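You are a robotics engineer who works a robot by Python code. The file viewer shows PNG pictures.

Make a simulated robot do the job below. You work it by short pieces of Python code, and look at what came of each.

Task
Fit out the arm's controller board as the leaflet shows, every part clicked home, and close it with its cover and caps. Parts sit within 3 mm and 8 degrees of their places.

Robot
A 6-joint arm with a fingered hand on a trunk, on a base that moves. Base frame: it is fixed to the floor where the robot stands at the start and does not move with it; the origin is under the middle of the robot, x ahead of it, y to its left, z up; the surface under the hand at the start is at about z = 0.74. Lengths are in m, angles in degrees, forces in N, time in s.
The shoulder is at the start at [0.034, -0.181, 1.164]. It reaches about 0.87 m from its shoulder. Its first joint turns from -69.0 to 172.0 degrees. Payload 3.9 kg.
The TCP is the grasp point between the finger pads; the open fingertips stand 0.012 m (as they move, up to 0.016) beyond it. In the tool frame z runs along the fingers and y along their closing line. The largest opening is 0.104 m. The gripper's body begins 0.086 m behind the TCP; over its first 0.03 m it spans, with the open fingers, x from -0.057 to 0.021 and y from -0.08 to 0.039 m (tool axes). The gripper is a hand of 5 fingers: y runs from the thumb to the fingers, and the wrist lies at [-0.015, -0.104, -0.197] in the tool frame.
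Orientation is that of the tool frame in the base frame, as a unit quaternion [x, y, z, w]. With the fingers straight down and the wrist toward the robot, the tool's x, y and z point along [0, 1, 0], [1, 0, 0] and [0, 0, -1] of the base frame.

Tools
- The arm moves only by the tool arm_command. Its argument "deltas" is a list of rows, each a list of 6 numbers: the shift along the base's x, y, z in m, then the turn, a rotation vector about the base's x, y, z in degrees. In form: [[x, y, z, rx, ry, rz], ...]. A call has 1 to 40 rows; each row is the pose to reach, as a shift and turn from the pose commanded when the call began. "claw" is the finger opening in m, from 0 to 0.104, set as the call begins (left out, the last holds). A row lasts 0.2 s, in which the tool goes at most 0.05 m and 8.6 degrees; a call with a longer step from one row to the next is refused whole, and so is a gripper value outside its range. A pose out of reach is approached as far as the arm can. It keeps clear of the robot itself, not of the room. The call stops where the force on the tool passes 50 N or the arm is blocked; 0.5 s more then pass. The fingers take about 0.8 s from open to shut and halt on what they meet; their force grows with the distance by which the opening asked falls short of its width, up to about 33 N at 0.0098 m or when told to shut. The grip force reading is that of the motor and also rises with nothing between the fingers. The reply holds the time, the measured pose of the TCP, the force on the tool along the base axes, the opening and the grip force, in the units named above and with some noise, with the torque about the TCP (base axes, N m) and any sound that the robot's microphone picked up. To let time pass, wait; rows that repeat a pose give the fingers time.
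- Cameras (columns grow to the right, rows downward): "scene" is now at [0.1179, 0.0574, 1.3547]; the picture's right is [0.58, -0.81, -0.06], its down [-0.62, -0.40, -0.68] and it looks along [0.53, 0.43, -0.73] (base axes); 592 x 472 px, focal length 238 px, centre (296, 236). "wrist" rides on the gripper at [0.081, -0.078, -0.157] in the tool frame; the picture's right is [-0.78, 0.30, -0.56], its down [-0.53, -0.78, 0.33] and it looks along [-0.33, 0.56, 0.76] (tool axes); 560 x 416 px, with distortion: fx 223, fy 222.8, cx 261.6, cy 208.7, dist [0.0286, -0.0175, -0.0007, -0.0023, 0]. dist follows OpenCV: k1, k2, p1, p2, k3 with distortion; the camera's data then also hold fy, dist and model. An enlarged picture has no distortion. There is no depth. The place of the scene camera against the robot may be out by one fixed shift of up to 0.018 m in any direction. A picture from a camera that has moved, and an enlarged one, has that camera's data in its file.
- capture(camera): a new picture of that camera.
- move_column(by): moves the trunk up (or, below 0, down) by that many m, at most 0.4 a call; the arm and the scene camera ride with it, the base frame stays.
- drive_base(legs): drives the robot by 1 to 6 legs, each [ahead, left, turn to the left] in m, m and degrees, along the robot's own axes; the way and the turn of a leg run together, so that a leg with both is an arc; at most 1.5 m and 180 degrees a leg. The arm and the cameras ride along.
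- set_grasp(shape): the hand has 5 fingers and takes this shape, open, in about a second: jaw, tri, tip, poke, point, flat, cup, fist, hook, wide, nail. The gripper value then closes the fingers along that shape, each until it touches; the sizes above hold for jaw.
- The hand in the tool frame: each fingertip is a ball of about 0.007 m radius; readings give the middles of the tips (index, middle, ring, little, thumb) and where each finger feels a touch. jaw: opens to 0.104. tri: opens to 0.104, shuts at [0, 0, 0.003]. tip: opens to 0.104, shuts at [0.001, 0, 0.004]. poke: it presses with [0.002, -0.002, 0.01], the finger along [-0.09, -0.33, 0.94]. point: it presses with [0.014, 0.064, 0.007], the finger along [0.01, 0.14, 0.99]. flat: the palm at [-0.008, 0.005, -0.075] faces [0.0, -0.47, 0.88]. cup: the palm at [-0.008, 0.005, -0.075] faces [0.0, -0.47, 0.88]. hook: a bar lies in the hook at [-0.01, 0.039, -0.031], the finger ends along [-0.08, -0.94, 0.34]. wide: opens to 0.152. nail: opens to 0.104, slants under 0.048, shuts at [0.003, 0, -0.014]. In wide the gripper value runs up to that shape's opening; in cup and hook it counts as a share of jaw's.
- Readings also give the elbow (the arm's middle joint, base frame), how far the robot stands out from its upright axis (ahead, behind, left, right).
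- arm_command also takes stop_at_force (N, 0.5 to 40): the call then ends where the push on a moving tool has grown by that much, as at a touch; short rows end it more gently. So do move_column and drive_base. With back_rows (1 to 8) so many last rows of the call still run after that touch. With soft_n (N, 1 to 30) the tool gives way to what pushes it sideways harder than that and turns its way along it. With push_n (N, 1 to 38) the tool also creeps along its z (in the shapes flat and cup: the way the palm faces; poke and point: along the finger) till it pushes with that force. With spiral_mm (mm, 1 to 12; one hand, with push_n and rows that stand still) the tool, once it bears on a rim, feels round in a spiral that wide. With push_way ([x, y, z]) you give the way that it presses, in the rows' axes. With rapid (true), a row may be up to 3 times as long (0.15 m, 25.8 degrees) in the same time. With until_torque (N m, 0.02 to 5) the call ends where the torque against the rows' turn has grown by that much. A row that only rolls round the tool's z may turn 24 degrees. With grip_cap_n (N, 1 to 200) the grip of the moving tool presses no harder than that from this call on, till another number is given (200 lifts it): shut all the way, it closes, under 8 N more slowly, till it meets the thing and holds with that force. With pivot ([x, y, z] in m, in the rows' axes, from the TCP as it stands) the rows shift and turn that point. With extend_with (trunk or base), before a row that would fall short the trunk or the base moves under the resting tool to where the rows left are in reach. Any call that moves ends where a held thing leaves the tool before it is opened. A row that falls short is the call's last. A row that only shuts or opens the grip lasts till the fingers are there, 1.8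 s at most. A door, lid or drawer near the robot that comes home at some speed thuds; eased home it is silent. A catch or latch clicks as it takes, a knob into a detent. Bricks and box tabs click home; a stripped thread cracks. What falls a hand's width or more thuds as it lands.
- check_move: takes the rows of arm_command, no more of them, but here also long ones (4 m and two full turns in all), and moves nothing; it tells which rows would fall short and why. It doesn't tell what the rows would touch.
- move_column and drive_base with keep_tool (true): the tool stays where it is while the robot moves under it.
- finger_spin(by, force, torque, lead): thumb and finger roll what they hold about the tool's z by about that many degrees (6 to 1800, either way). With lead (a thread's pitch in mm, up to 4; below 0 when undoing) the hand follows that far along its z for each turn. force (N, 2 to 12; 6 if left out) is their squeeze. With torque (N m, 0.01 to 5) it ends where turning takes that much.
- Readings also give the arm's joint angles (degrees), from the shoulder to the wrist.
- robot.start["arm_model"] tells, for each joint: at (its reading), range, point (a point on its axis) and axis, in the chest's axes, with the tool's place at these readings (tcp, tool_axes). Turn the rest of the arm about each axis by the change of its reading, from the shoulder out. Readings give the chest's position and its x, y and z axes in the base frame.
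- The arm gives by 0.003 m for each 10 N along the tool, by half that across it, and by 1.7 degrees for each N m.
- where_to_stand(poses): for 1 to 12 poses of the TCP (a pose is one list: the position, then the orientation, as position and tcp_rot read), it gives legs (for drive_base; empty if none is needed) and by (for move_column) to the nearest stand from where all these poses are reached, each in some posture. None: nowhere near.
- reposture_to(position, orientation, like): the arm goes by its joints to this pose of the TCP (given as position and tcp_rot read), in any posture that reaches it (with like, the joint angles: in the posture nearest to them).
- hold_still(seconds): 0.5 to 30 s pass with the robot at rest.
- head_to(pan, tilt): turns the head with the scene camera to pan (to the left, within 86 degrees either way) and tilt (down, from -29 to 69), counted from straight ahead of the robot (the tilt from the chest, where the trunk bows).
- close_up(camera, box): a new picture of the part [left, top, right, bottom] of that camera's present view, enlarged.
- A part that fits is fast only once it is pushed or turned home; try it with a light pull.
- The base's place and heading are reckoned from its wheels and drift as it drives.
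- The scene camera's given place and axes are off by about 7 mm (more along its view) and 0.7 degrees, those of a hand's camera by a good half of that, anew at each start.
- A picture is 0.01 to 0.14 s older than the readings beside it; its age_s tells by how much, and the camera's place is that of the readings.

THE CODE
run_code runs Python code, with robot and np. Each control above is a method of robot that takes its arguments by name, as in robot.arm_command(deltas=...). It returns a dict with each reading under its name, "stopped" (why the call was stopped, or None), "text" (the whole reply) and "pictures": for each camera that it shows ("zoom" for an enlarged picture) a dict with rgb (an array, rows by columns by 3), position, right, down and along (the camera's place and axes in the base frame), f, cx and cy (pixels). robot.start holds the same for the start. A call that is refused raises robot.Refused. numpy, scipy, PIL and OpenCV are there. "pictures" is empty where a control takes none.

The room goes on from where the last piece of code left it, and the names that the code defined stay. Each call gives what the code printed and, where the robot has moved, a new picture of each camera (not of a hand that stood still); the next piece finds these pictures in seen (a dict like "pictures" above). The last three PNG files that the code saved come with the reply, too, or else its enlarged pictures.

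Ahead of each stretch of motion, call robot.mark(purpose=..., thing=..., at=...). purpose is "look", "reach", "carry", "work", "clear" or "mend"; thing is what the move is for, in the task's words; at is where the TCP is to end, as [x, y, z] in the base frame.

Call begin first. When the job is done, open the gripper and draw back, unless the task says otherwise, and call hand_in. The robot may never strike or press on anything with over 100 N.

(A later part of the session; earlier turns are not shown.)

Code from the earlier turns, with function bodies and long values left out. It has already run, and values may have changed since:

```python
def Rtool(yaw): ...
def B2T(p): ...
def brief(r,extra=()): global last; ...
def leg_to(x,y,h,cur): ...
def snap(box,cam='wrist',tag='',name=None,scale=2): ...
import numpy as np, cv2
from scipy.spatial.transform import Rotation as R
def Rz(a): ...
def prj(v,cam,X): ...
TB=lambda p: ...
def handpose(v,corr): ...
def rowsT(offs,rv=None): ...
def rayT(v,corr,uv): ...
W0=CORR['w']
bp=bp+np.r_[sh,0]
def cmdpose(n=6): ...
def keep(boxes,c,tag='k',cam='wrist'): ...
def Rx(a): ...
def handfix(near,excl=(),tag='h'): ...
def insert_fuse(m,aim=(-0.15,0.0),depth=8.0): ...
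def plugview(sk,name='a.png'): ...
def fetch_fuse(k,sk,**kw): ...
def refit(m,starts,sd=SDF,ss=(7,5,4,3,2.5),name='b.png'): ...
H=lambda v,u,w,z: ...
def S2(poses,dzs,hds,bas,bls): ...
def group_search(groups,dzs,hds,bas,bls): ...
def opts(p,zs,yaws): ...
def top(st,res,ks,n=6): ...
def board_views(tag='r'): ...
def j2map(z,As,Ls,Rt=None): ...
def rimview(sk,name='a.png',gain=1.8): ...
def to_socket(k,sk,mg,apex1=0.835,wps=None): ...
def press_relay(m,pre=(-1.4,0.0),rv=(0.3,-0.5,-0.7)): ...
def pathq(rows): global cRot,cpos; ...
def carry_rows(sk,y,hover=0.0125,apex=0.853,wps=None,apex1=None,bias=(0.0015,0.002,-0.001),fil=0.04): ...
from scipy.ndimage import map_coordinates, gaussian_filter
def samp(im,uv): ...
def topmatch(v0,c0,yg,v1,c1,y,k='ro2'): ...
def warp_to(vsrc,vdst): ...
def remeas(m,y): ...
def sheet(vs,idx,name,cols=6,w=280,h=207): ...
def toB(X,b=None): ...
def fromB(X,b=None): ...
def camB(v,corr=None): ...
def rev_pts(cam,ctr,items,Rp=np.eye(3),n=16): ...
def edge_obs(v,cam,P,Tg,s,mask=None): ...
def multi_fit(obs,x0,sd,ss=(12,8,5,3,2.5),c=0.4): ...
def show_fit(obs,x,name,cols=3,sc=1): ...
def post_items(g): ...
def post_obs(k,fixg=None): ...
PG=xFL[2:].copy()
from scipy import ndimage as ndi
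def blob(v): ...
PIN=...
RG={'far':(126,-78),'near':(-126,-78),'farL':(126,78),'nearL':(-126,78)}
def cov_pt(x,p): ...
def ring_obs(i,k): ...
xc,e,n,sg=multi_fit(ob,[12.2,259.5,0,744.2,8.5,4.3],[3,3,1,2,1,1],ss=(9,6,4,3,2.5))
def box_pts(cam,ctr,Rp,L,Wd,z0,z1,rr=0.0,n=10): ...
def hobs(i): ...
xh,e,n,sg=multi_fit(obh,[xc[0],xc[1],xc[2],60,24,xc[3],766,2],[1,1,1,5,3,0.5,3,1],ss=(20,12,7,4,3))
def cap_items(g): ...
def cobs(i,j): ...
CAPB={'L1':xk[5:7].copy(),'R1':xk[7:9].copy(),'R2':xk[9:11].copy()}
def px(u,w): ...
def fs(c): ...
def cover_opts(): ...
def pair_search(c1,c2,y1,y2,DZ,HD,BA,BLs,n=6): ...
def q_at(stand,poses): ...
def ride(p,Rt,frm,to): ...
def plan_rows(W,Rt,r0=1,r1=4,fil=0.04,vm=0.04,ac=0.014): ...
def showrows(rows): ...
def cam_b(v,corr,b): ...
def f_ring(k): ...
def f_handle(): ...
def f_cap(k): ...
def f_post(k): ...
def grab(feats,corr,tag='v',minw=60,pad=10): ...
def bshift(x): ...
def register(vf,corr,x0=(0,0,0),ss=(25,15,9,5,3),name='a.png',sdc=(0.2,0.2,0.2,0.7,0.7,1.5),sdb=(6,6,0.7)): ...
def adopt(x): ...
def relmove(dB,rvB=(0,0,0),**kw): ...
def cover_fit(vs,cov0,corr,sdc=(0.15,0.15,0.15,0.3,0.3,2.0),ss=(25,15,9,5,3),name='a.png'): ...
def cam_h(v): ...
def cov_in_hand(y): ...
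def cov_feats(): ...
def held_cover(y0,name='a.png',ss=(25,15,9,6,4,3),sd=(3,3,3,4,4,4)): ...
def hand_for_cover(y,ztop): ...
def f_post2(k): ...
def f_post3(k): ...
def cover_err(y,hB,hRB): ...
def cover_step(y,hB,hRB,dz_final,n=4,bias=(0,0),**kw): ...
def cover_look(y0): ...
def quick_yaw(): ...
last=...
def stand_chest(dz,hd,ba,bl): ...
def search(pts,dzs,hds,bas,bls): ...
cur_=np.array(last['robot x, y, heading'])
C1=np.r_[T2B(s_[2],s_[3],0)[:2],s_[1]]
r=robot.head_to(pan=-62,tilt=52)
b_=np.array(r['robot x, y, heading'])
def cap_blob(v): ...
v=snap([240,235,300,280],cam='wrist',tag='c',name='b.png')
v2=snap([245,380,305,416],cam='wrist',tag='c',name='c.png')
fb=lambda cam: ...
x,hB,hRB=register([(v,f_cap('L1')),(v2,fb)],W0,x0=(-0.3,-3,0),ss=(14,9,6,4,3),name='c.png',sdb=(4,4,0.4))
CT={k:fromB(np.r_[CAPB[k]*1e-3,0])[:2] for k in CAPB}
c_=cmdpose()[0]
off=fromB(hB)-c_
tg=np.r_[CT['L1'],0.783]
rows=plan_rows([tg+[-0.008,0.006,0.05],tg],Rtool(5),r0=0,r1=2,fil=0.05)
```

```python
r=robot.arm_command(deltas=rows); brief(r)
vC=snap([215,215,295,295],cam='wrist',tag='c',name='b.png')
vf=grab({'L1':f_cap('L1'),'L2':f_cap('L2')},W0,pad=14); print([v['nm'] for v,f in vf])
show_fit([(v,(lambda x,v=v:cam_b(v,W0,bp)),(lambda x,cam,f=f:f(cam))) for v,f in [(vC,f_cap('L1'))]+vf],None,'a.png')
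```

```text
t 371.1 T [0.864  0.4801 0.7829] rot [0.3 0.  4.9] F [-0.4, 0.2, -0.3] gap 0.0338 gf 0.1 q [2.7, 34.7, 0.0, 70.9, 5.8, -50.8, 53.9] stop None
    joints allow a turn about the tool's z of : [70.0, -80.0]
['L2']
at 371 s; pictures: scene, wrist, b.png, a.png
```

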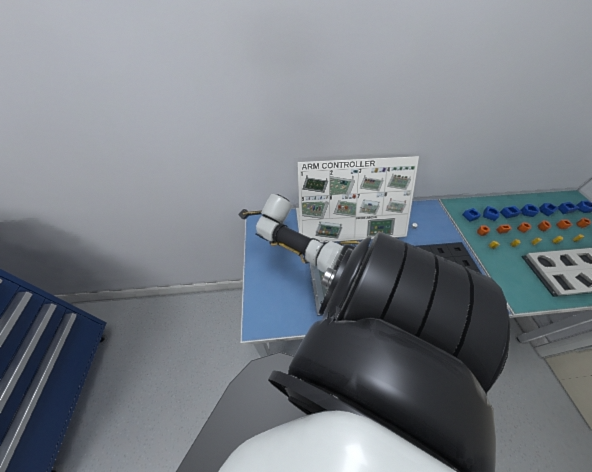

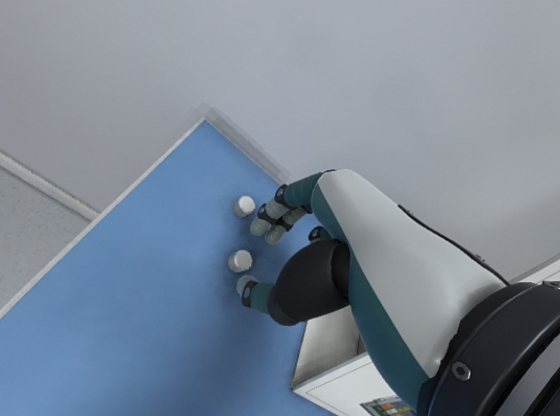

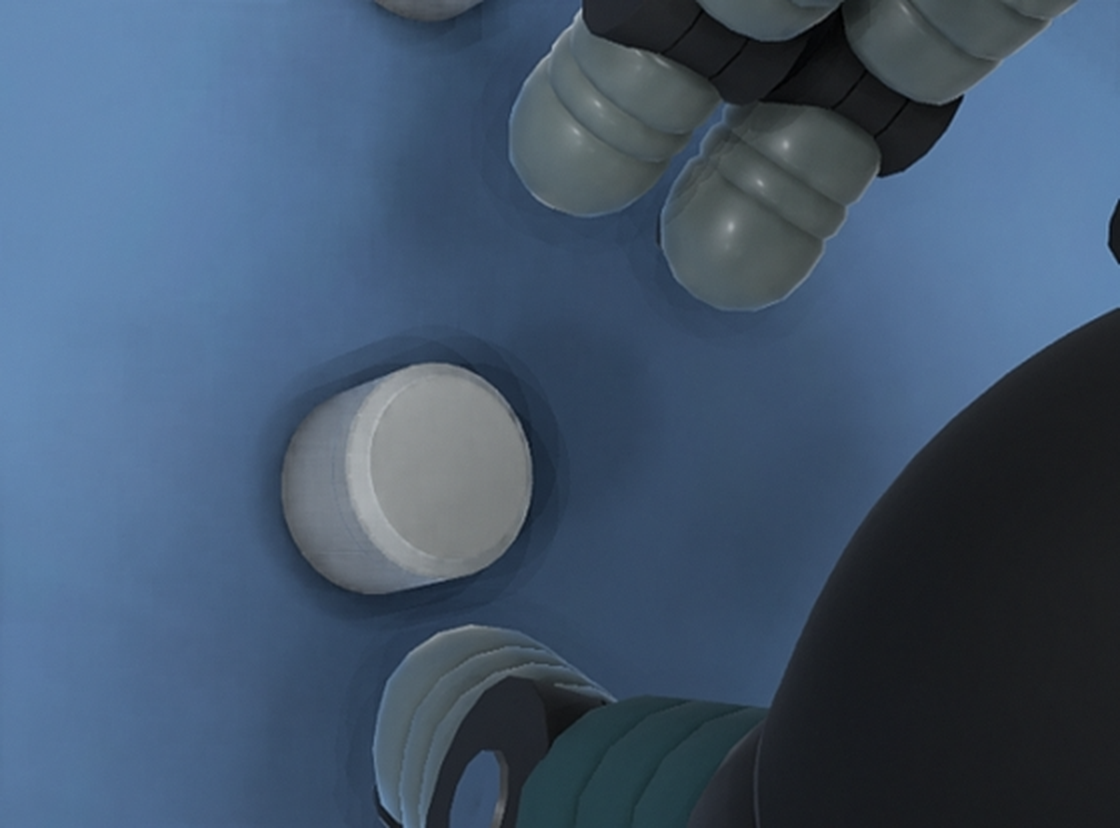

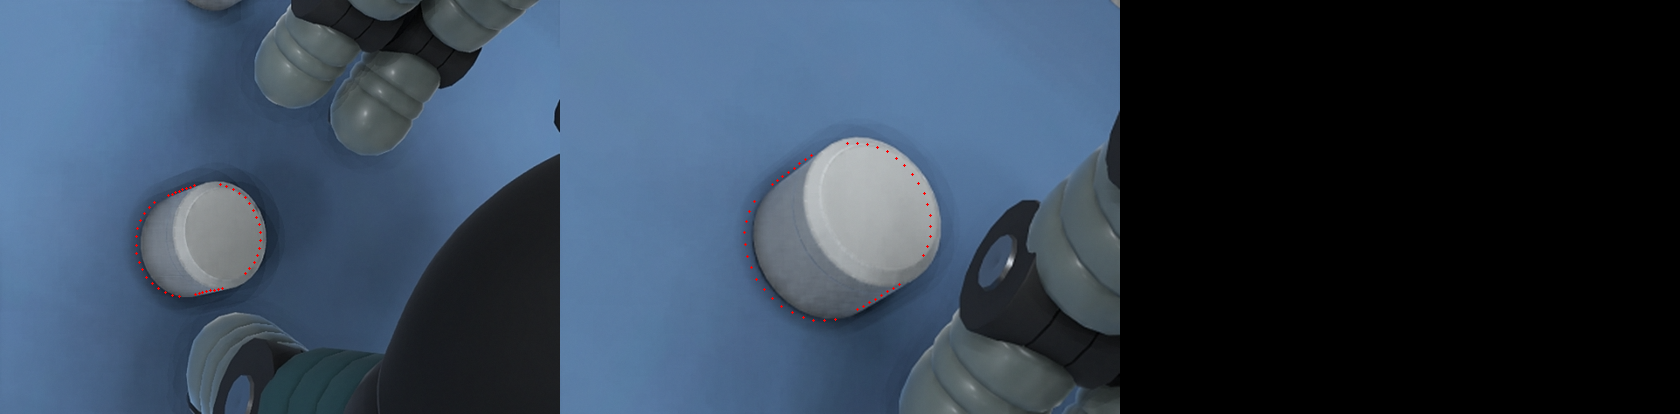

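```python
def cap_items2(g):
    rc,H,rf,ch=g
    return [('sil',rc,1.5,H-ch-1),('circ',rc,0,(-75,75)),('circ',rc,H-ch,(100,260)),('circ',rf,H,(-90,90)),('circ',rc,H-ch,(-60,60))]
def capobs(v,corr,j): return (v,(lambda x:cam_b(v,corr,bp)),(lambda x,cam:rev_pts(cam,np.r_[x[5+2*j:7+2*j],x[4]]*1e-3,cap_items2(x[:4]))))
vC2=snap([215,238,265,283],cam='wrist',tag='c')
ob=[capobs(vC2,W0,0),capobs(vf[0][0],W0,1)]
xg,e,n,sg=multi_fit(ob,np.r_[9.45,14.2,7.8,1.5,740.1,CAPB['L1']+[0.5,-0.6],CAPB['L2']+[0.6,-0.8]],[0.3,0.5,0.5,0.5,0.3,2,2,2,2],ss=(7,5,3,2.5)); print(xg.round(2),round(e,2),n,sg.round(2))
show_fit(ob,xg,'a.png',cols=2,sc=2); CG=xg[:4].copy()
hp,hR=handpose(vC2,W0); print('cap foot in tool',(hR.T@(fromB(np.r_[xg[5:7],xg[4]]*1e-3)-hp)*1e3).round(2),'hand',hp,'cmd',cmdpose()[0])
```

```text
[  9.58  14.41   8.02   1.54 740.13 259.46 264.01 312.02 287.51] 0.15 158 [0.04 0.28 0.11 0.26 0.3  0.15 0.14 0.23 0.11]
cap foot in tool [-0.97  1.49 42.66] hand [0.8638 0.4787 0.7828] cmd [0.8647 0.4787 0.7831]
at 371 s; pictures: scene, wrist
```

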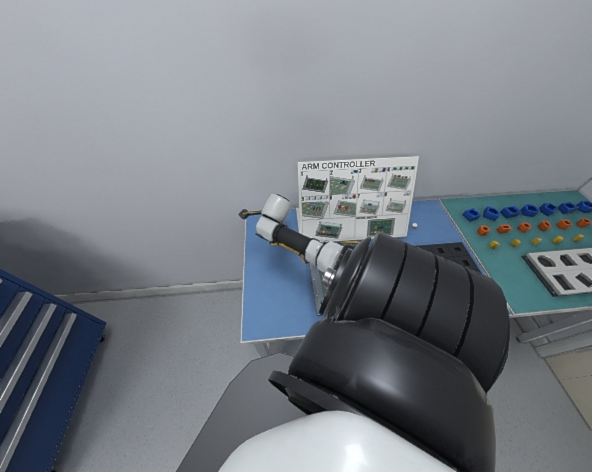

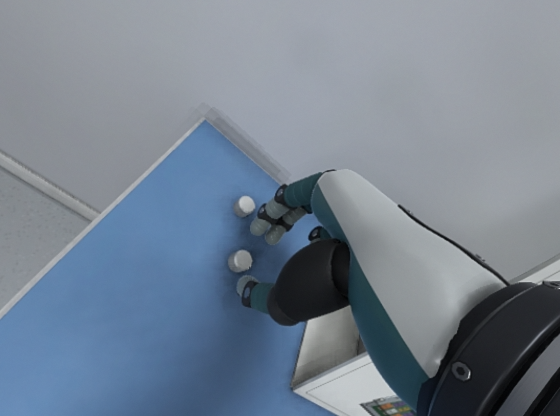

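```python
CG=np.array([9.55,14.35,8.0,1.53])
RK0=Rtool(0).T
def capR(y): return R.from_rotvec(np.radians([y[3],y[4],0])).as_matrix()@RK0
def hidden(P,cam,balls):
    """points hidden by fingertip balls (same frame, m)"""
    d=P-cam[0]; L=np.linalg.norm(d,axis=1); d=d/L[:,None]; h=np.zeros(len(P),bool)
    for c,r_ in balls:
        t=d@(c-cam[0]); h|=(np.linalg.norm(cam[0]+d*t[:,None]-c,axis=1)<r_)&(t<L+0.002)
    return h
def thumb_balls():
    t=np.array(last['fingertips'][4]); return [(t,0.0088),(t+[0.001,-0.006,-0.011],0.0105),(t+[0.001,-0.011,-0.025],0.0105)]
def cap_in_hand(y0,sd=(2,2,0.5,2,2),ss=(12,8,5,3,2.5),name='b.png',v=None):
    y0=np.array(y0,float)
    if v is None:
        vw=snap([215,205,295,285],cam='wrist',tag='c'); ch=cam_h(vw); uv=prj(vw,ch,np.array([y0[:3]*1e-3-[0,0,0.007]]))[0]
        u=np.array([215,205])+(uv-[280,207])*80/414+40; v=snap([u[0]-30,u[1]-22,u[0]+30,u[1]+22],cam='wrist',tag='c')
    ch=cam_h(v); P0=rev_pts(ch,y0[:3]*1e-3,cap_items2(CG),capR(y0))[0]; ok=~hidden(P0,ch,thumb_balls())
    def pf(x,cam): P,Tg,K=rev_pts(cam,x[:3]*1e-3,cap_items2(CG),capR(x)); return P[ok],Tg[ok]
    ob=[(v,lambda x:ch,pf)]; y,e,n,sg=multi_fit(ob,y0,sd,ss=ss)
    if name: show_fit(ob,y,name,cols=1,sc=2)
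    print('cap foot in tool',y.round(2),round(e,2),n,sg.round(2)); return y,v
def cap_pred(k):
    vw=snap([215,205,295,285],cam='wrist',tag='c'); hp,hR=handpose(vw,W0)
    rv=np.degrees(R.from_matrix(R.align_vectors([hR.T@[0,0,1.]],[[0,0,-1.]])[0].as_matrix()).as_rotvec())
    return np.r_[hR.T@(fromB(np.r_[CAPB[k],740.1]*1e-3)-hp)*1e3,rv[:2]],hp,hR
def down_to_cap(k,y,hR,want=(0.3,0.3,13.8),n=4):
    d=hR@(y[:3]-np.array(want))*1e-3; print('down',(d*1e3).round(1))
    us=[0.5-0.5*np.cos(np.pi*(i+1)/n) for i in range(n)]
    r=robot.arm_command(deltas=rowsT([[d[0]*min(1,1.6*u+0.2),d[1]*min(1,1.6*u+0.2),d[2]*u] for u in us])); brief(r); return r
CAPB['L1']=xg[5:7].copy(); CAPB['L2']=xg[7:9].copy()
y0,hp,hR=cap_pred('L1'); y1,_=cap_in_hand(y0,sd=(2,2,0.5,0.2,0.2),name=None)
down_to_cap('L1',y1,hR)
y0,hp,hR=cap_pred('L1'); print(y0.round(2)); y2,_=cap_in_hand(y0,sd=(2,2,0.7,0.2,0.2)); print(last['fingertips'])
```

```text
cap foot in tool [-0.92  1.43 42.54 -0.06 -0.18] 0.19 80 [0.19 0.17 0.43 0.19 0.19]
down [  1.2  -1.  -28.7]
t 372.4 T [0.866  0.4785 0.7551] rot [0.3 0.  4.9] F [-0.4, -0.5, -0.1] gap 0.0338 gf 0.1 q [5.5, 32.1, 0.0, 63.1, 3.5, -45.4, 52.8] stop None
    joints allow a turn about the tool's z of : [60.0, -70.0]
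[-0.61 -0.49 15.16 -0.04 -0.13]
cap foot in tool [-0.24 -0.65 14.61 -0.03 -0.15] 0.28 80 [0.24 0.21 0.48 0.19 0.19]
[[0.0076, 0.0246, 0.0051], [-0.0086, 0.024, 0.0039], [-0.0253, -0.0065, -0.0549], [-0.0364, -0.0082, -0.0626], [0.0, -0.0258, 0.0032]]
at 372 s; pictures: scene, wrist, b.png
```

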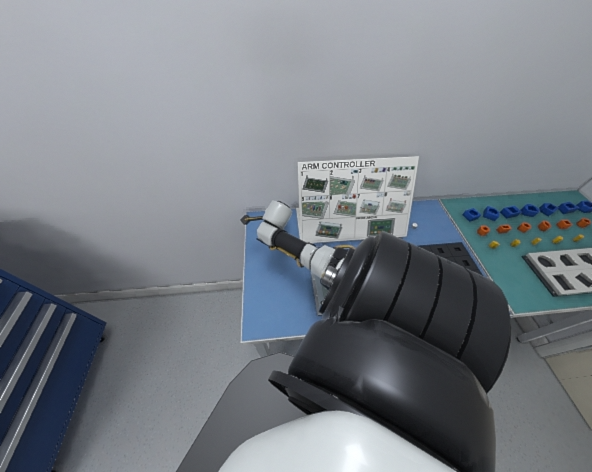

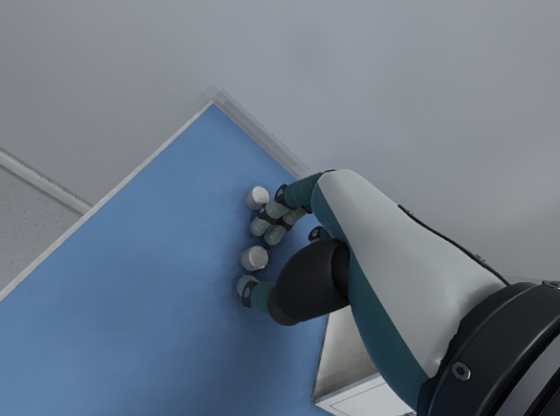

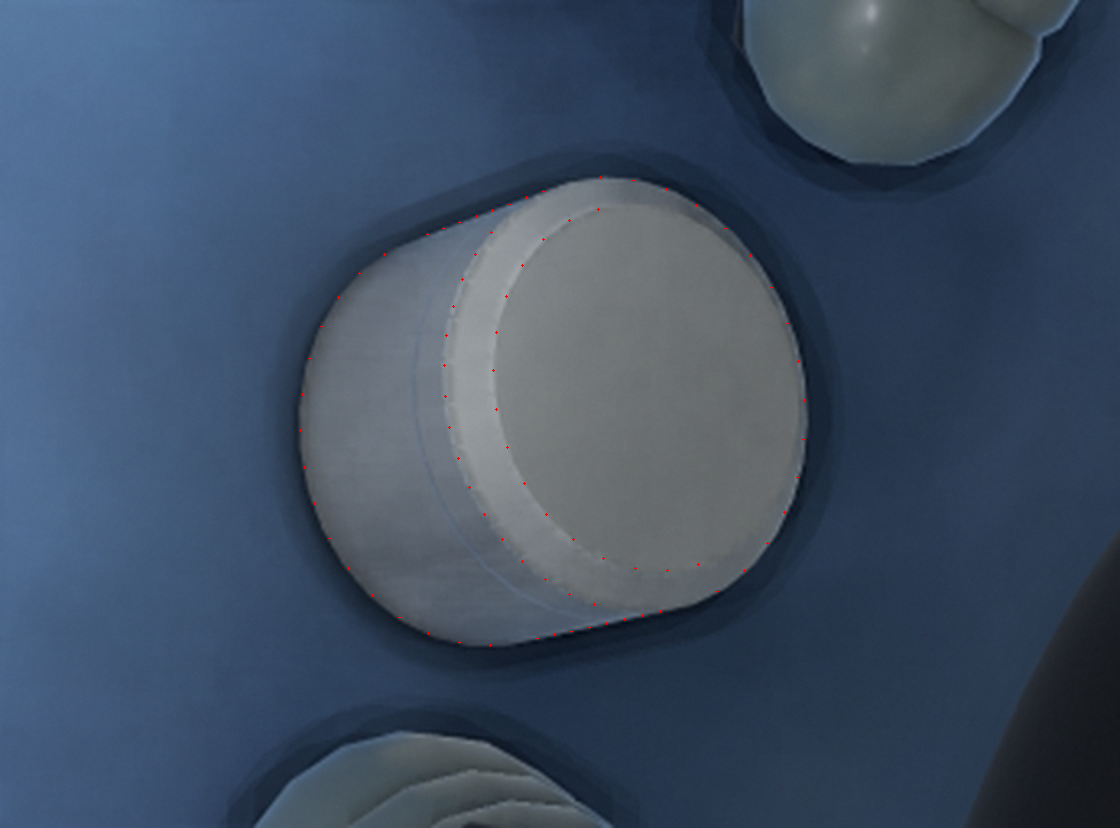

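```python
r=robot.arm_command(deltas=rowsT([[-0.0004,-0.0003,-0.0009]]*3),claw=0.0,grip_cap_n=12); brief(r); print(r['fingertips'])
y3,_=cap_in_hand(np.r_[0.3,0.3,y2[2]-0.6,y2[3:]],sd=(2,2,0.5,1.5,1.5))
```

```text
t 373.4 T [0.8658 0.4793 0.7545] rot [0.3 0.  4.9] F [0.8, -0.1, 0.4] gap 0.0155 gf 0.1 q [5.4, 32.1, 0.0, 63.0, 3.5, -45.2, 52.8] stop None
    mean force : [-0.08, 0.01, 0.2]
    touch : [None, [-0.0053, 0.007, 0.0035], None, None, [-0.0002, -0.0104, 0.0028]]
    joints allow a turn about the tool's z of : [60.0, -70.0]
[[0.0077, 0.015, 0.0036], [-0.0078, 0.0121, 0.0039], [-0.0253, -0.0065, -0.0549], [-0.0364, -0.0082, -0.0626], [-0.0004, -0.0167, 0.0025]]
cap foot in tool [ 0.78 -0.59 13.9  -0.02 -0.31] 0.34 62 [0.23 0.25 0.43 0.65 0.52]
at 373 s; pictures: scene, wrist, b.png
```

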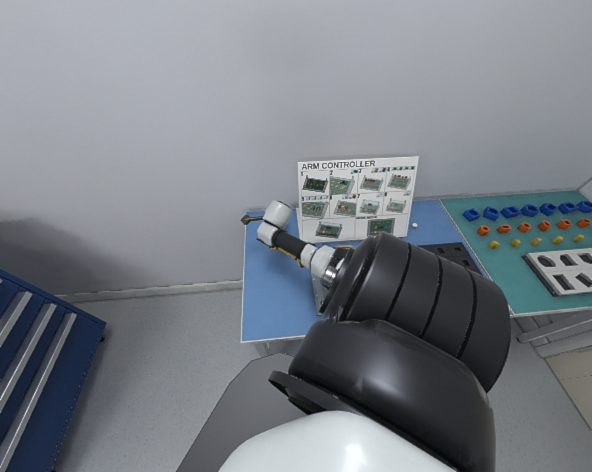

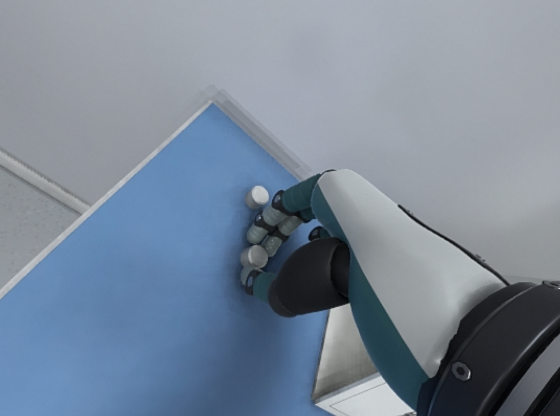

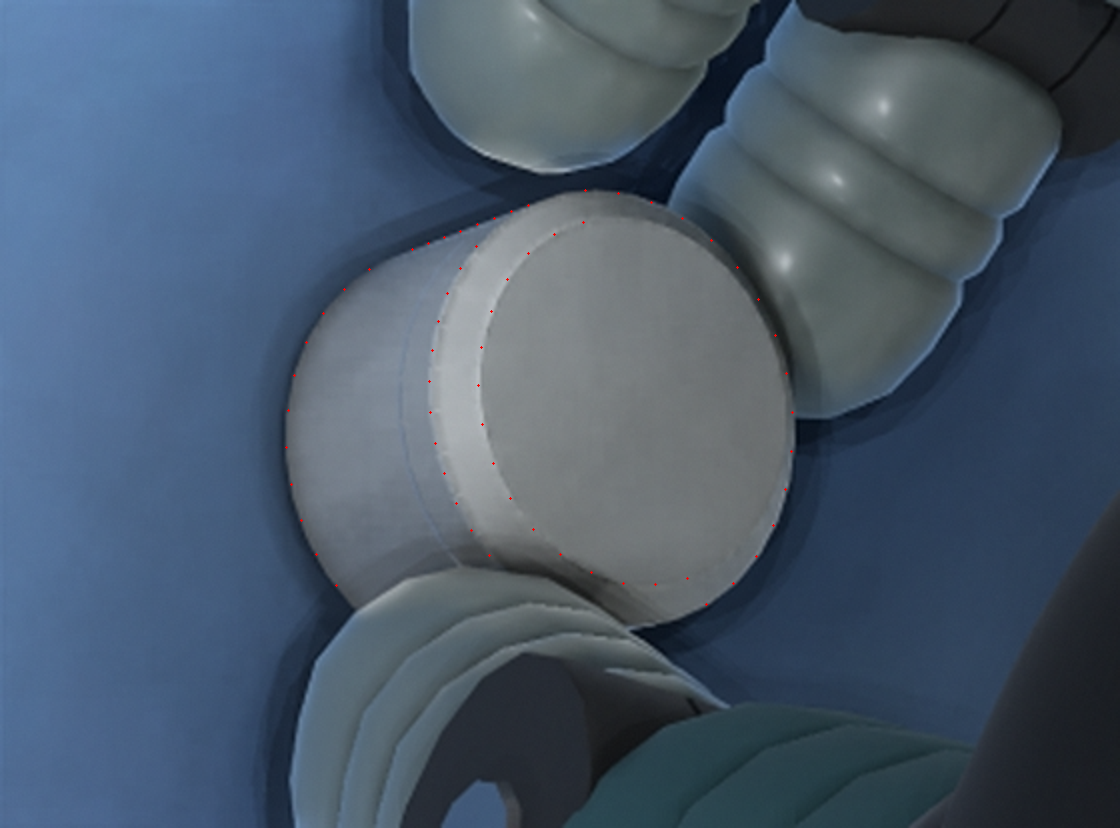

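```python
r=robot.arm_command(deltas=[[0.0]*6]*3,claw=0.0,grip_cap_n=12); brief(r); print(r['fingertips'])
y3,_=cap_in_hand(y3,sd=(2,2,0.5,1.5,1.5))
```

```text
t 374.5 T [0.8656 0.4793 0.7543] rot [0.3 0.  4.9] F [1.1, -0.6, 0.1] gap 0.0143 gf 9.3 q [5.4, 32.1, 0.0, 63.0, 3.5, -45.2, 52.8] stop None
    mean force : [-0.15, 0.06, 0.56]
    touch : [[0.005, 0.0072, 0.0035], [-0.0065, 0.0064, 0.0032], None, None, [0.0002, -0.0098, 0.004]]
    joints allow a turn about the tool's z of : [60.0, -70.0]
[[0.0081, 0.0118, 0.0032], [-0.0095, 0.0126, 0.0033], [-0.0245, -0.0064, -0.0592], [-0.0364, -0.0079, -0.0656], [-0.0003, -0.0143, 0.0028]]
cap foot in tool [ 0.3  -0.65 13.83  0.82 -0.26] 0.5 54 [0.23 0.26 0.45 0.72 0.54]
at 374 s; pictures: scene, wrist, b.png
```

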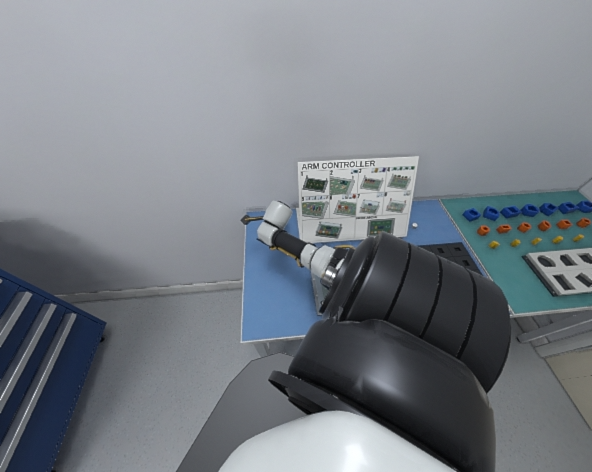

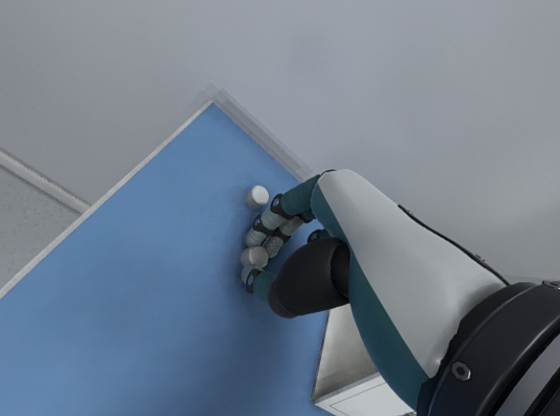

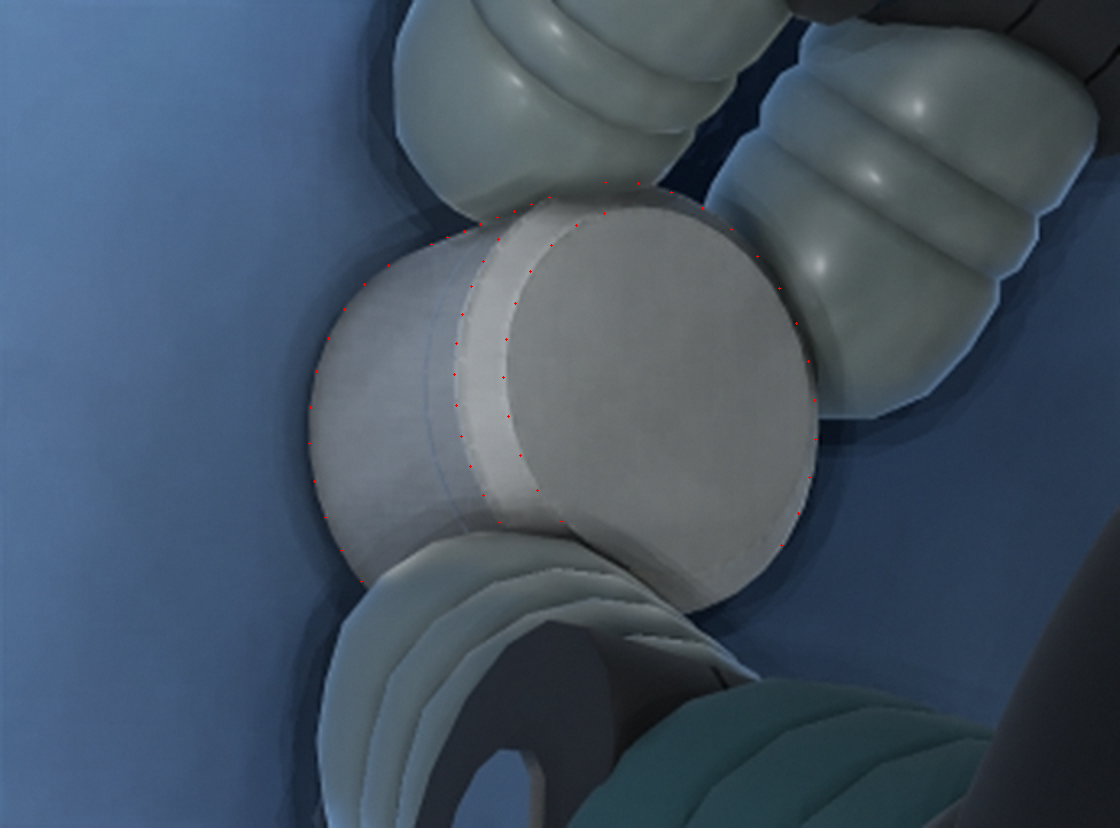

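```python
def cap_carry_rows(pk,y,yaw,wps,zapex=0.846,hover=4.0,bias=(0,0,0),r0=2,r1=2,z1=0.815):
    Rt=Rtool(yaw+bp[3]); foot=fromB(np.r_[PIN[pk],PG[3]+hover]*1e-3); tg=foot-Rt@y[:3]*1e-3+np.array(bias)
    c_=cmdpose()[0]; W=[np.r_[c_[:2],z1]]+[np.array(w,float) for w in wps]+[np.r_[tg[:2],zapex],tg]
    return plan_rows(W,Rt,r0=r0,r1=r1,fil=0.04,vm=0.036,ac=0.012),tg
rows,tg=cap_carry_rows('BL',y3,-30,[(0.775,0.455,0.848)]); showrows(rows)
```

```text
[0.8649 0.4774 0.7602] [0.2 0.  5. ]
[0.8648 0.4774 0.7774] [0.2 0.  5. ]
[0.8582 0.4758 0.8043] [0.2 0.  5. ]
[0.8352 0.47   0.8255] [0.1 0.  1.5]
[0.8057 0.4625 0.8367] [ 0.1  0.  -3.5]
[0.7776 0.449  0.8446] [ 0.1  0.  -9.5]
[0.7539 0.4274 0.8474] [  0.1   0.  -15.7]
[0.734  0.4018 0.8471] [  0.    0.  -21.7]
[0.7142 0.3762 0.8466] [  0.    0.  -26.7]
[0.6972 0.3541 0.8449] [  0.   -0.  -30.2]
[0.6875 0.3415 0.8389] [  0.   -0.  -30.2]
[0.6862 0.3399 0.833 ] [  0.   -0.  -30.2]
q min [-46.  33.  64.   2. -83.  53.] max [  5.  55. 118.   8. -46. 123.] step [ 7.  4. 10.  2.  7. 10.] margin [31. 32. 30. 28. 28. 27. 26. 24. 21. 18. 17. 19.]
every row is in reach
at 374 s; pictures: scene, wrist
```

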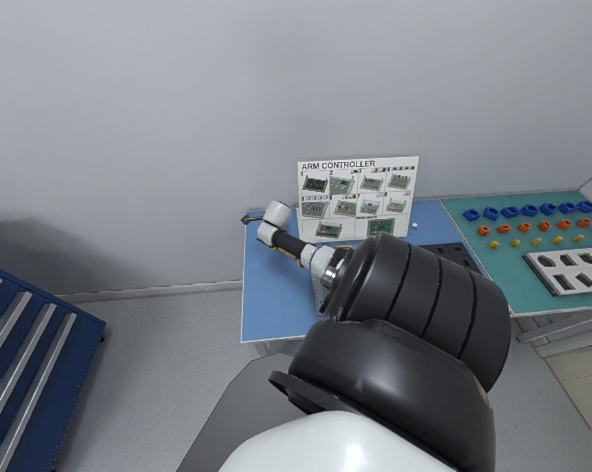

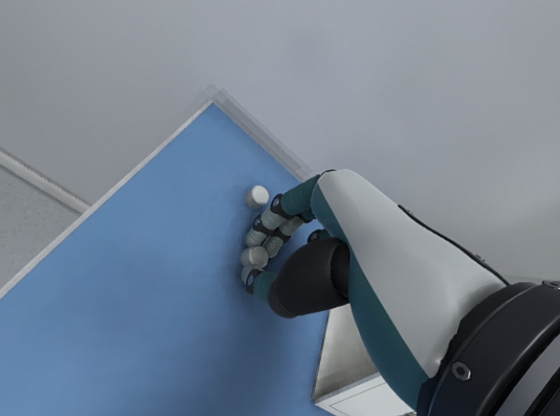

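```python
rows,tg=cap_carry_rows('BL',y3,-30,[(0.775,0.455,0.848)],hover=4.5)
robot.mark(purpose='carry',thing='the first cap onto the back left pin',at=[float(x) for x in TB(tg-[0,0,0.0135])])
r=robot.arm_command(deltas=rows); brief(r); print(r['fingertips'])
y4,_=cap_in_hand(y3,sd=(2,2,0.5,2,2))
RINGOF={'FL':'near','BL':'nearL','FR':'far','BR':'farL'}
def f_own(k):
    rp,rn,zs,zt,rf=PG
    def f(cam):
        a=rev_pts(cam,np.r_[PIN[k]*1e-3,0],[('sil',rp,756,775),('sil',rp,777,795),('circ',rp,751.5,'near')])
        b=rev_pts(cam,cov_pt(xc,RG[RINGOF[k]]),[('circ',xc[4],xc[3],(-90,90))])
        return np.r_[a[0],b[0]],np.r_[a[1],b[1]]
    return f
vo=snap([195,225,285,300],cam='wrist',tag='c')
show_fit([(vo,lambda x:cam_b(vo,W0,bp),lambda x,cam:f_own('BL')(cam))],None,'a.png',cols=1,sc=2)
```

```text
t 377.9 T [0.6885 0.3404 0.8331] rot [  0.1   0.4 -30.3] F [0.8, 0.4, 0.2] gap 0.0135 gf 8.2 q [-44.9, 53.1, 0.0, 117.1, 4.1, -80.6, 121.2] stop None
    touch : [[0.0064, 0.0074, 0.0042], [-0.0055, 0.0076, 0.0023], None, None, [0.0, -0.0098, 0.0028]]
    joints allow a turn about the tool's z of : [50.0, -10.0]
[[0.0095, 0.0105, 0.0046], [-0.0095, 0.0111, 0.0024], [-0.0247, -0.0038, -0.0656], [-0.0373, -0.0049, -0.0704], [-0.0003, -0.0143, 0.0028]]
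cap foot in tool [ 0.39 -0.7  13.88  1.17 -1.17] 0.23 54 [0.23 0.27 0.44 0.81 0.54]
at 378 s; pictures: scene, wrist, b.png, a.png
```

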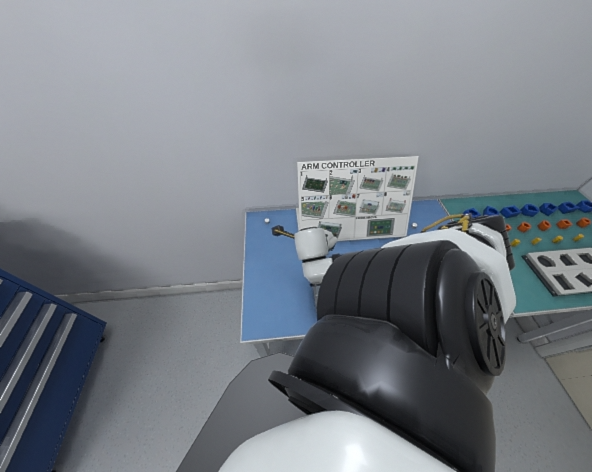

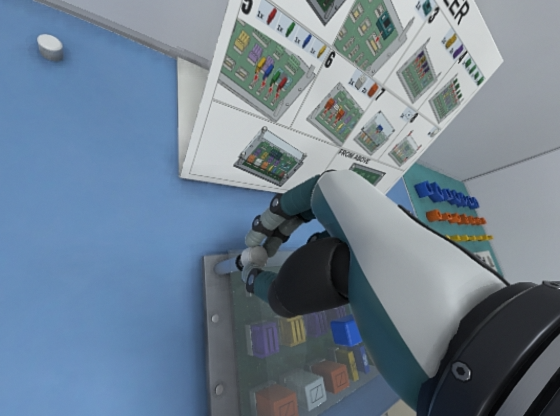

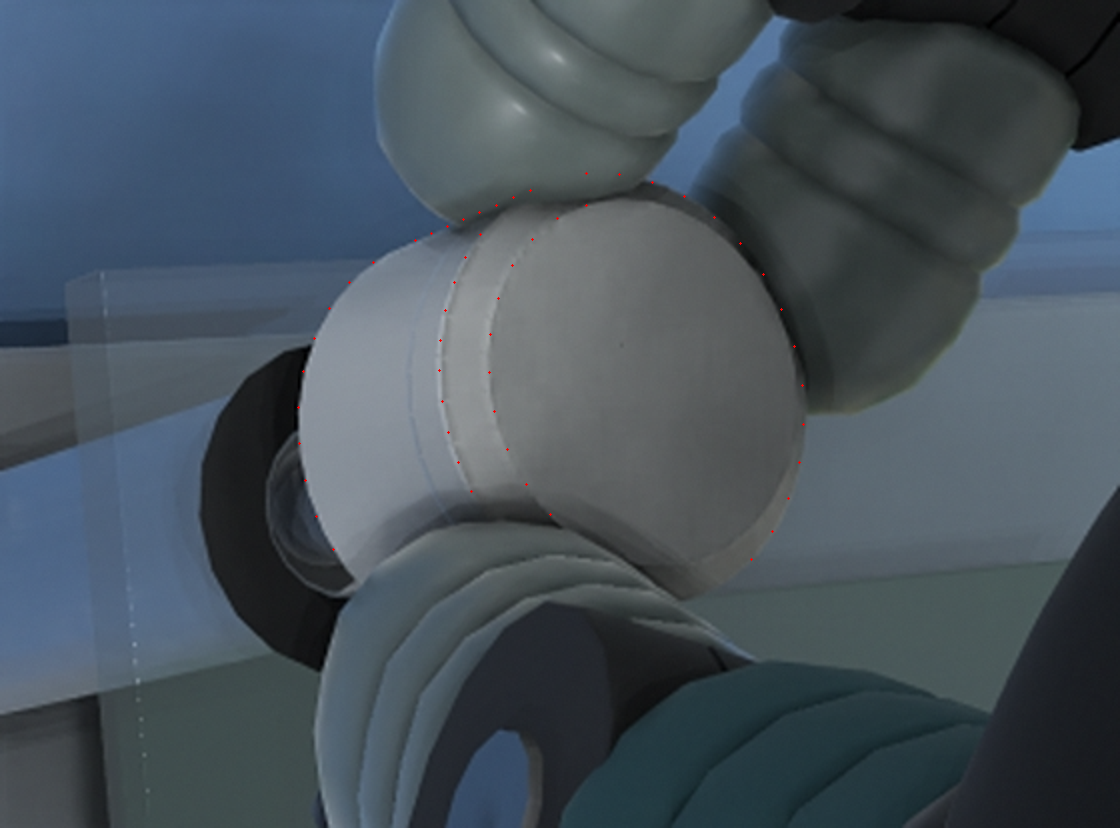

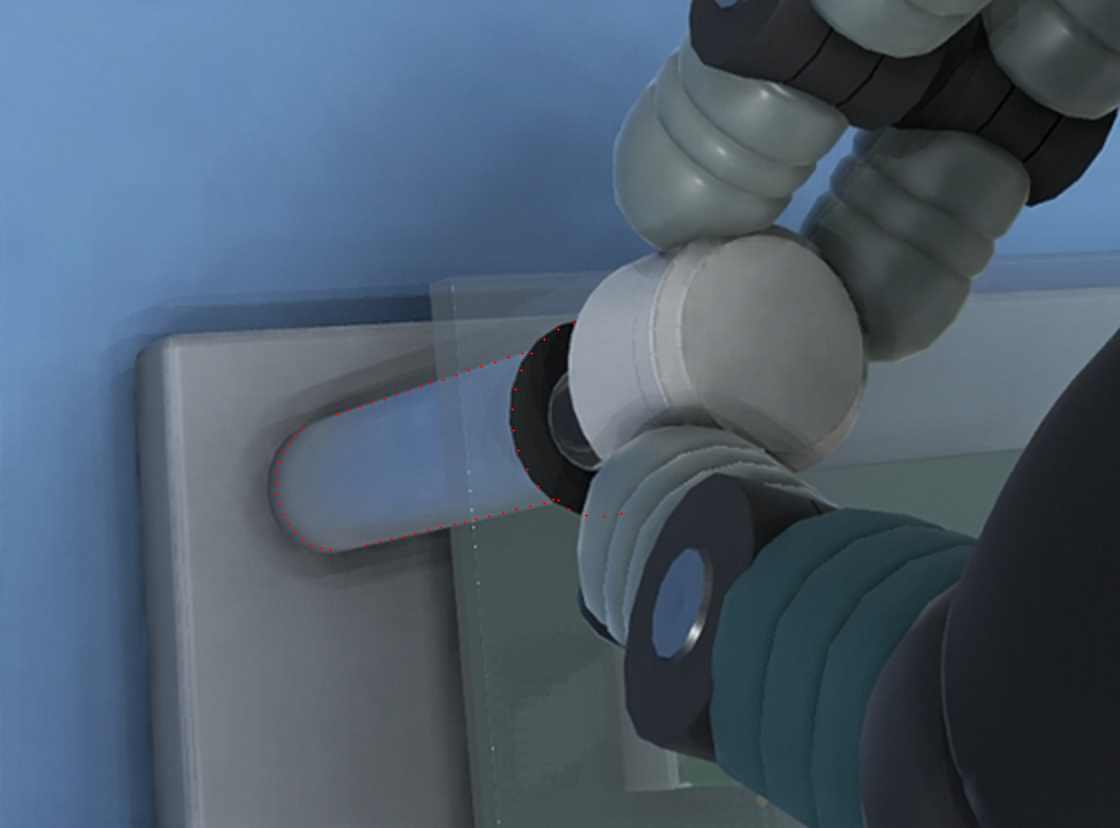

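```python
def f_own(k,hand=None,y=None):
    rp,rn,zs,zt,rf=PG
    def f0(cam):
        a=rev_pts(cam,np.r_[PIN[k]*1e-3,0],[('sil',rp,756,775),('sil',rp,777,792),('circ',rp,751.0,'near')])
        b=rev_pts(cam,cov_pt(xc,RG[RINGOF[k]]),[('circ',xc[4],xc[3],(-90,90)),('circ',xc[4],xc[3],(-60,60)),('circ',xc[5],xc[3],(-70,70))])
        return np.r_[a[0],b[0]],np.r_[a[1],b[1]]
    if hand is None: return f0
    cam,hp,hR=hand; P=(f0(cam)[0]-hp)@hR; ch=(hR.T@(cam[0]-hp),None)
    balls=thumb_balls()+[(y[:3]*1e-3-[0,0,dz],0.0105) for dz in (0.0,0.005,0.010)]+[(np.array(last['fingertips'][j]),0.009) for j in (0,1)]
    ok=~hidden(P,ch,balls)
    # the foot of the cap is flat: test the rays against its disc instead of the lowest ball
    d=P-ch[0]; t=(y[2]*1e-3-ch[0][2])/d[:,2]; q=ch[0]+d*t[:,None]
    ok=~hidden(P,ch,balls[:3]+balls[-2:])&(np.linalg.norm(q[:,:2]-y[:2]*1e-3,axis=1)>0.0102)
    return lambda cam:tuple(a[ok] for a in f0(cam))
def f_handle2():
    return lambda cam:box_pts(cam,np.r_[xh[:2],0]*1e-3,Rz(xh[2]),*xh[3:8])
def pin_look(pk,y,x0=(0,0,0),others=(),ss=(10,7,5,3,2.5),sdb=(2.5,2.5,0.3),name='a.png'):
    vo=snap([195,225,285,300],cam='wrist',tag='c'); hp,hR=handpose(vo,W0); b=bshift(np.array(x0,float))
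    vf=[(vo,f_own(pk,(cam_b(vo,W0,b),toB(hp,b),Rz(-b[3])@hR),y))]+grab(dict(others),W0,pad=14)
    x,hB,hRB=register(vf,W0,x0=x0,ss=ss,sdb=sdb,name=name)
    foot=hB*1e3+hRB@y[:3]; e=foot-np.r_[PIN[pk],PG[3]]; ax=hRB@capR(y)@[0,0,1]
    tl=np.degrees([-ax[1],ax[0]]); off=(fromB(hB)-cmdpose()[0])*1e3
    print('foot - pin tip',e.round(2),'tilt',tl.round(1),'hand-cmd',off.round(1)); return dict(e=e,tl=tl,hB=hB,hRB=hRB,off=off,y=y,pk=pk,x=x)
m=pin_look('BL',y4,others={'handle':f_handle2(),'FL':f_post3('FL')})
keep([[20,25,80,70]],m['x'][3:])
```

```text
shift [ 0.25  0.68 -0.01] corr [-0.17 -0.19 -0.15  0.23 -4.25  5.99] 0.43 89 | hand in board frame [ 81.28 126.65 833.68] [  0.11   0.2  -30.13]
foot - pin tip [0.53 1.38 4.65] tilt [-0.3  1.8] hand-cmd [0.1 1.1 0.5]
at 378 s; pictures: scene, wrist, a.png
```

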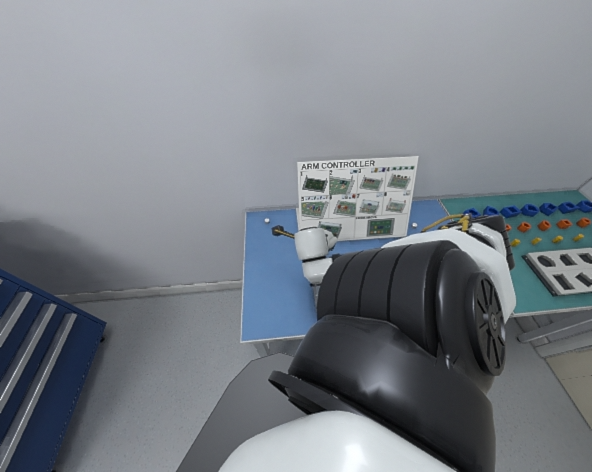

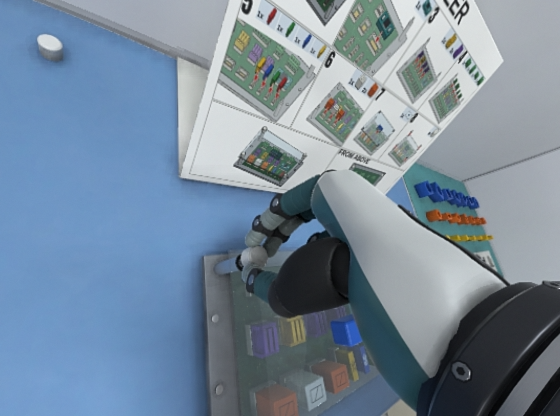

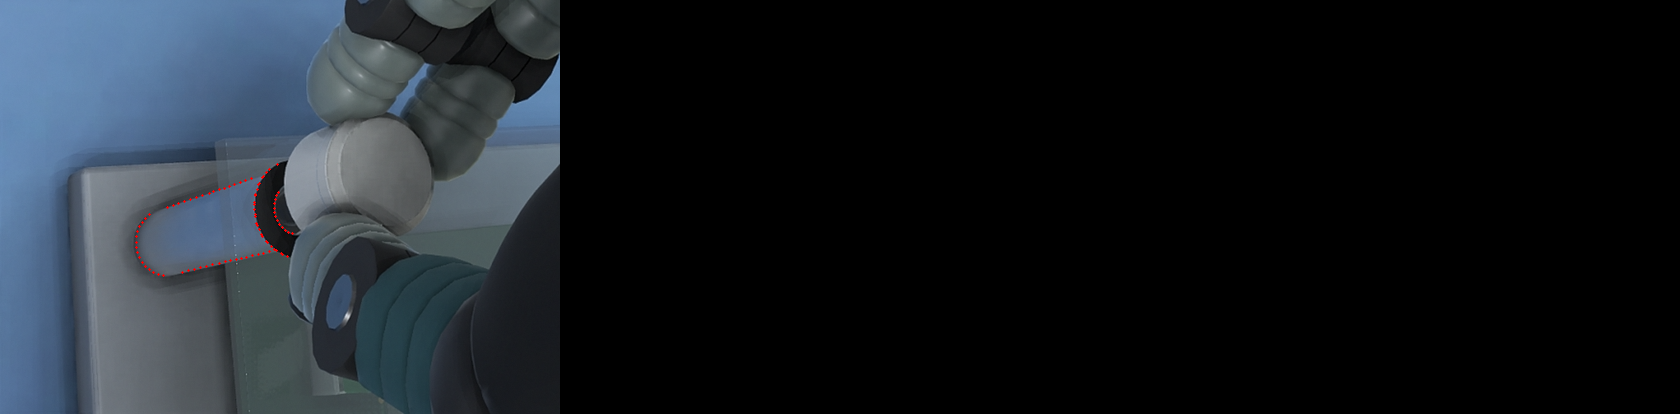

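```python
try:
    vs,c,hp,hR=handfix(np.array([fromB(np.r_[PIN['BL']*1e-3,0.78])])); print((toB(hp)*1e3).round(2))
except Exception as ex: print(ex)
vo=snap([195,225,285,300],cam='wrist',tag='c'); hp,hR=handpose(vo,W0)
vh=snap([315,305,385,360],cam='wrist',tag='c'); vl=snap([20,25,80,70],cam='wrist',tag='c')
def f_h3(cam):
    P,Tg=f_handle2()(cam); return P,Tg
x,hB,hRB=register([(vo,f_own('BL',(cam_b(vo,W0,bp),toB(hp),Rz(-bp[3])@hR),y4)),(vh,f_h3),(vl,f_cap('L2'))],W0,x0=(0.25,0.68,0),ss=(8,5,3,2.5),sdb=(2.5,2.5,0.3))
print((hB*1e3+hRB@y4[:3]-np.r_[PIN['BL'],PG[3]]).round(2))
```

```text
too many values to unpack (expected 2)
shift [0.43 0.83 0.16] corr [-0.28 -0.24 -0.12 -0.08 -4.1   7.64] 0.48 153 | hand in board frame [ 81.51 125.74 832.02] [  0.16   0.29 -30.37]
[0.74 0.49 3.  ]
at 378 s; pictures: a.png
```

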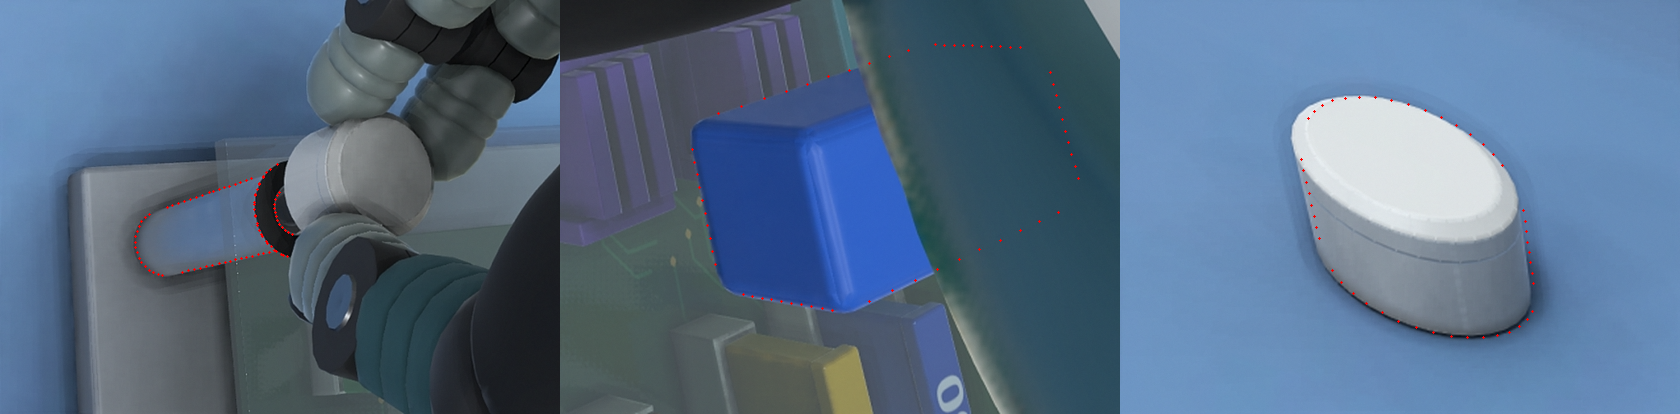

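```python
def cap_start(m,e,rv=(0,0,0),depth=6.0,guard=6):
    robot.mark(purpose='work',thing='the cap onto its pin',at=[float(x) for x in TB(fromB(m['hB'])-np.array([e[0],e[1],e[2]+9])*1e-3)])
    sh=-Rz(bp[3])[:2,:2]@np.array(e[:2]); dz=e[2]+depth; n=int(np.ceil((dz-1)/2.2)); zs=[-min(1.0,max(0,e[2]-2))]+list(np.linspace(-1,-dz,n+1)[1:])
    piv=Rz(bp[3])@m['hRB']@m['y'][:3]*1e-3
    rows=[[float(x) for x in np.r_[TB(np.r_[sh,z]*1e-3),TB(np.array(rv,float))]] for z in zs]
    r=robot.arm_command(deltas=rows,pivot=[float(x) for x in TB(piv)],stop_at_force=guard); brief(r); print('F table',B2T(r['force']).round(1),r['fingertips']); return r
cap_start(m,[0.75,0.7,3.6],rv=(0,-0.9,0))
y5,_=cap_in_hand(y4,sd=(2,2,0.5,2,2))
m2=pin_look('BL',y5,x0=(0.4,0.8,0))
```

```text
t 379.3 T [0.6862 0.3407 0.8251] rot [  0.2  -0.7 -30.2] F [1.8, -0.4, 0.7] gap 0.0136 gf 8.4 q [-42.7, 48.1, 0.0, 115.2, 0.0, -80.4, 117.8] stop None
    touch : [[0.0058, 0.0063, 0.0039], [-0.0048, 0.0082, 0.0033], None, None, [0.0007, -0.0085, 0.0031]]
    joints allow a turn about the tool's z of : [60.0, -30.0]
F table [ 1.6 -0.9  0.7] [[0.0095, 0.0105, 0.0046], [-0.0095, 0.0111, 0.0024], [-0.0247, -0.0038, -0.0656], [-0.0373, -0.0049, -0.0704], [-0.0003, -0.0143, 0.0028]]
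cap foot in tool [ 0.48 -0.44 13.9   1.   -1.17] 0.32 53 [0.23 0.27 0.44 0.82 0.54]
shift [ 0.33  0.31 -0.02] corr [-0.18 -0.2  -0.17  0.1  -4.25  6.11] 0.3 72 | hand in board frame [ 79.81 125.07 823.37] [  0.33  -0.7  -30.12]
foot - pin tip [-0.45 -0.26 -5.67] tilt [-0.4  0.7] hand-cmd [-0.4  0.3 -0.2]
at 379 s; pictures: scene, wrist, b.png, a.png
```

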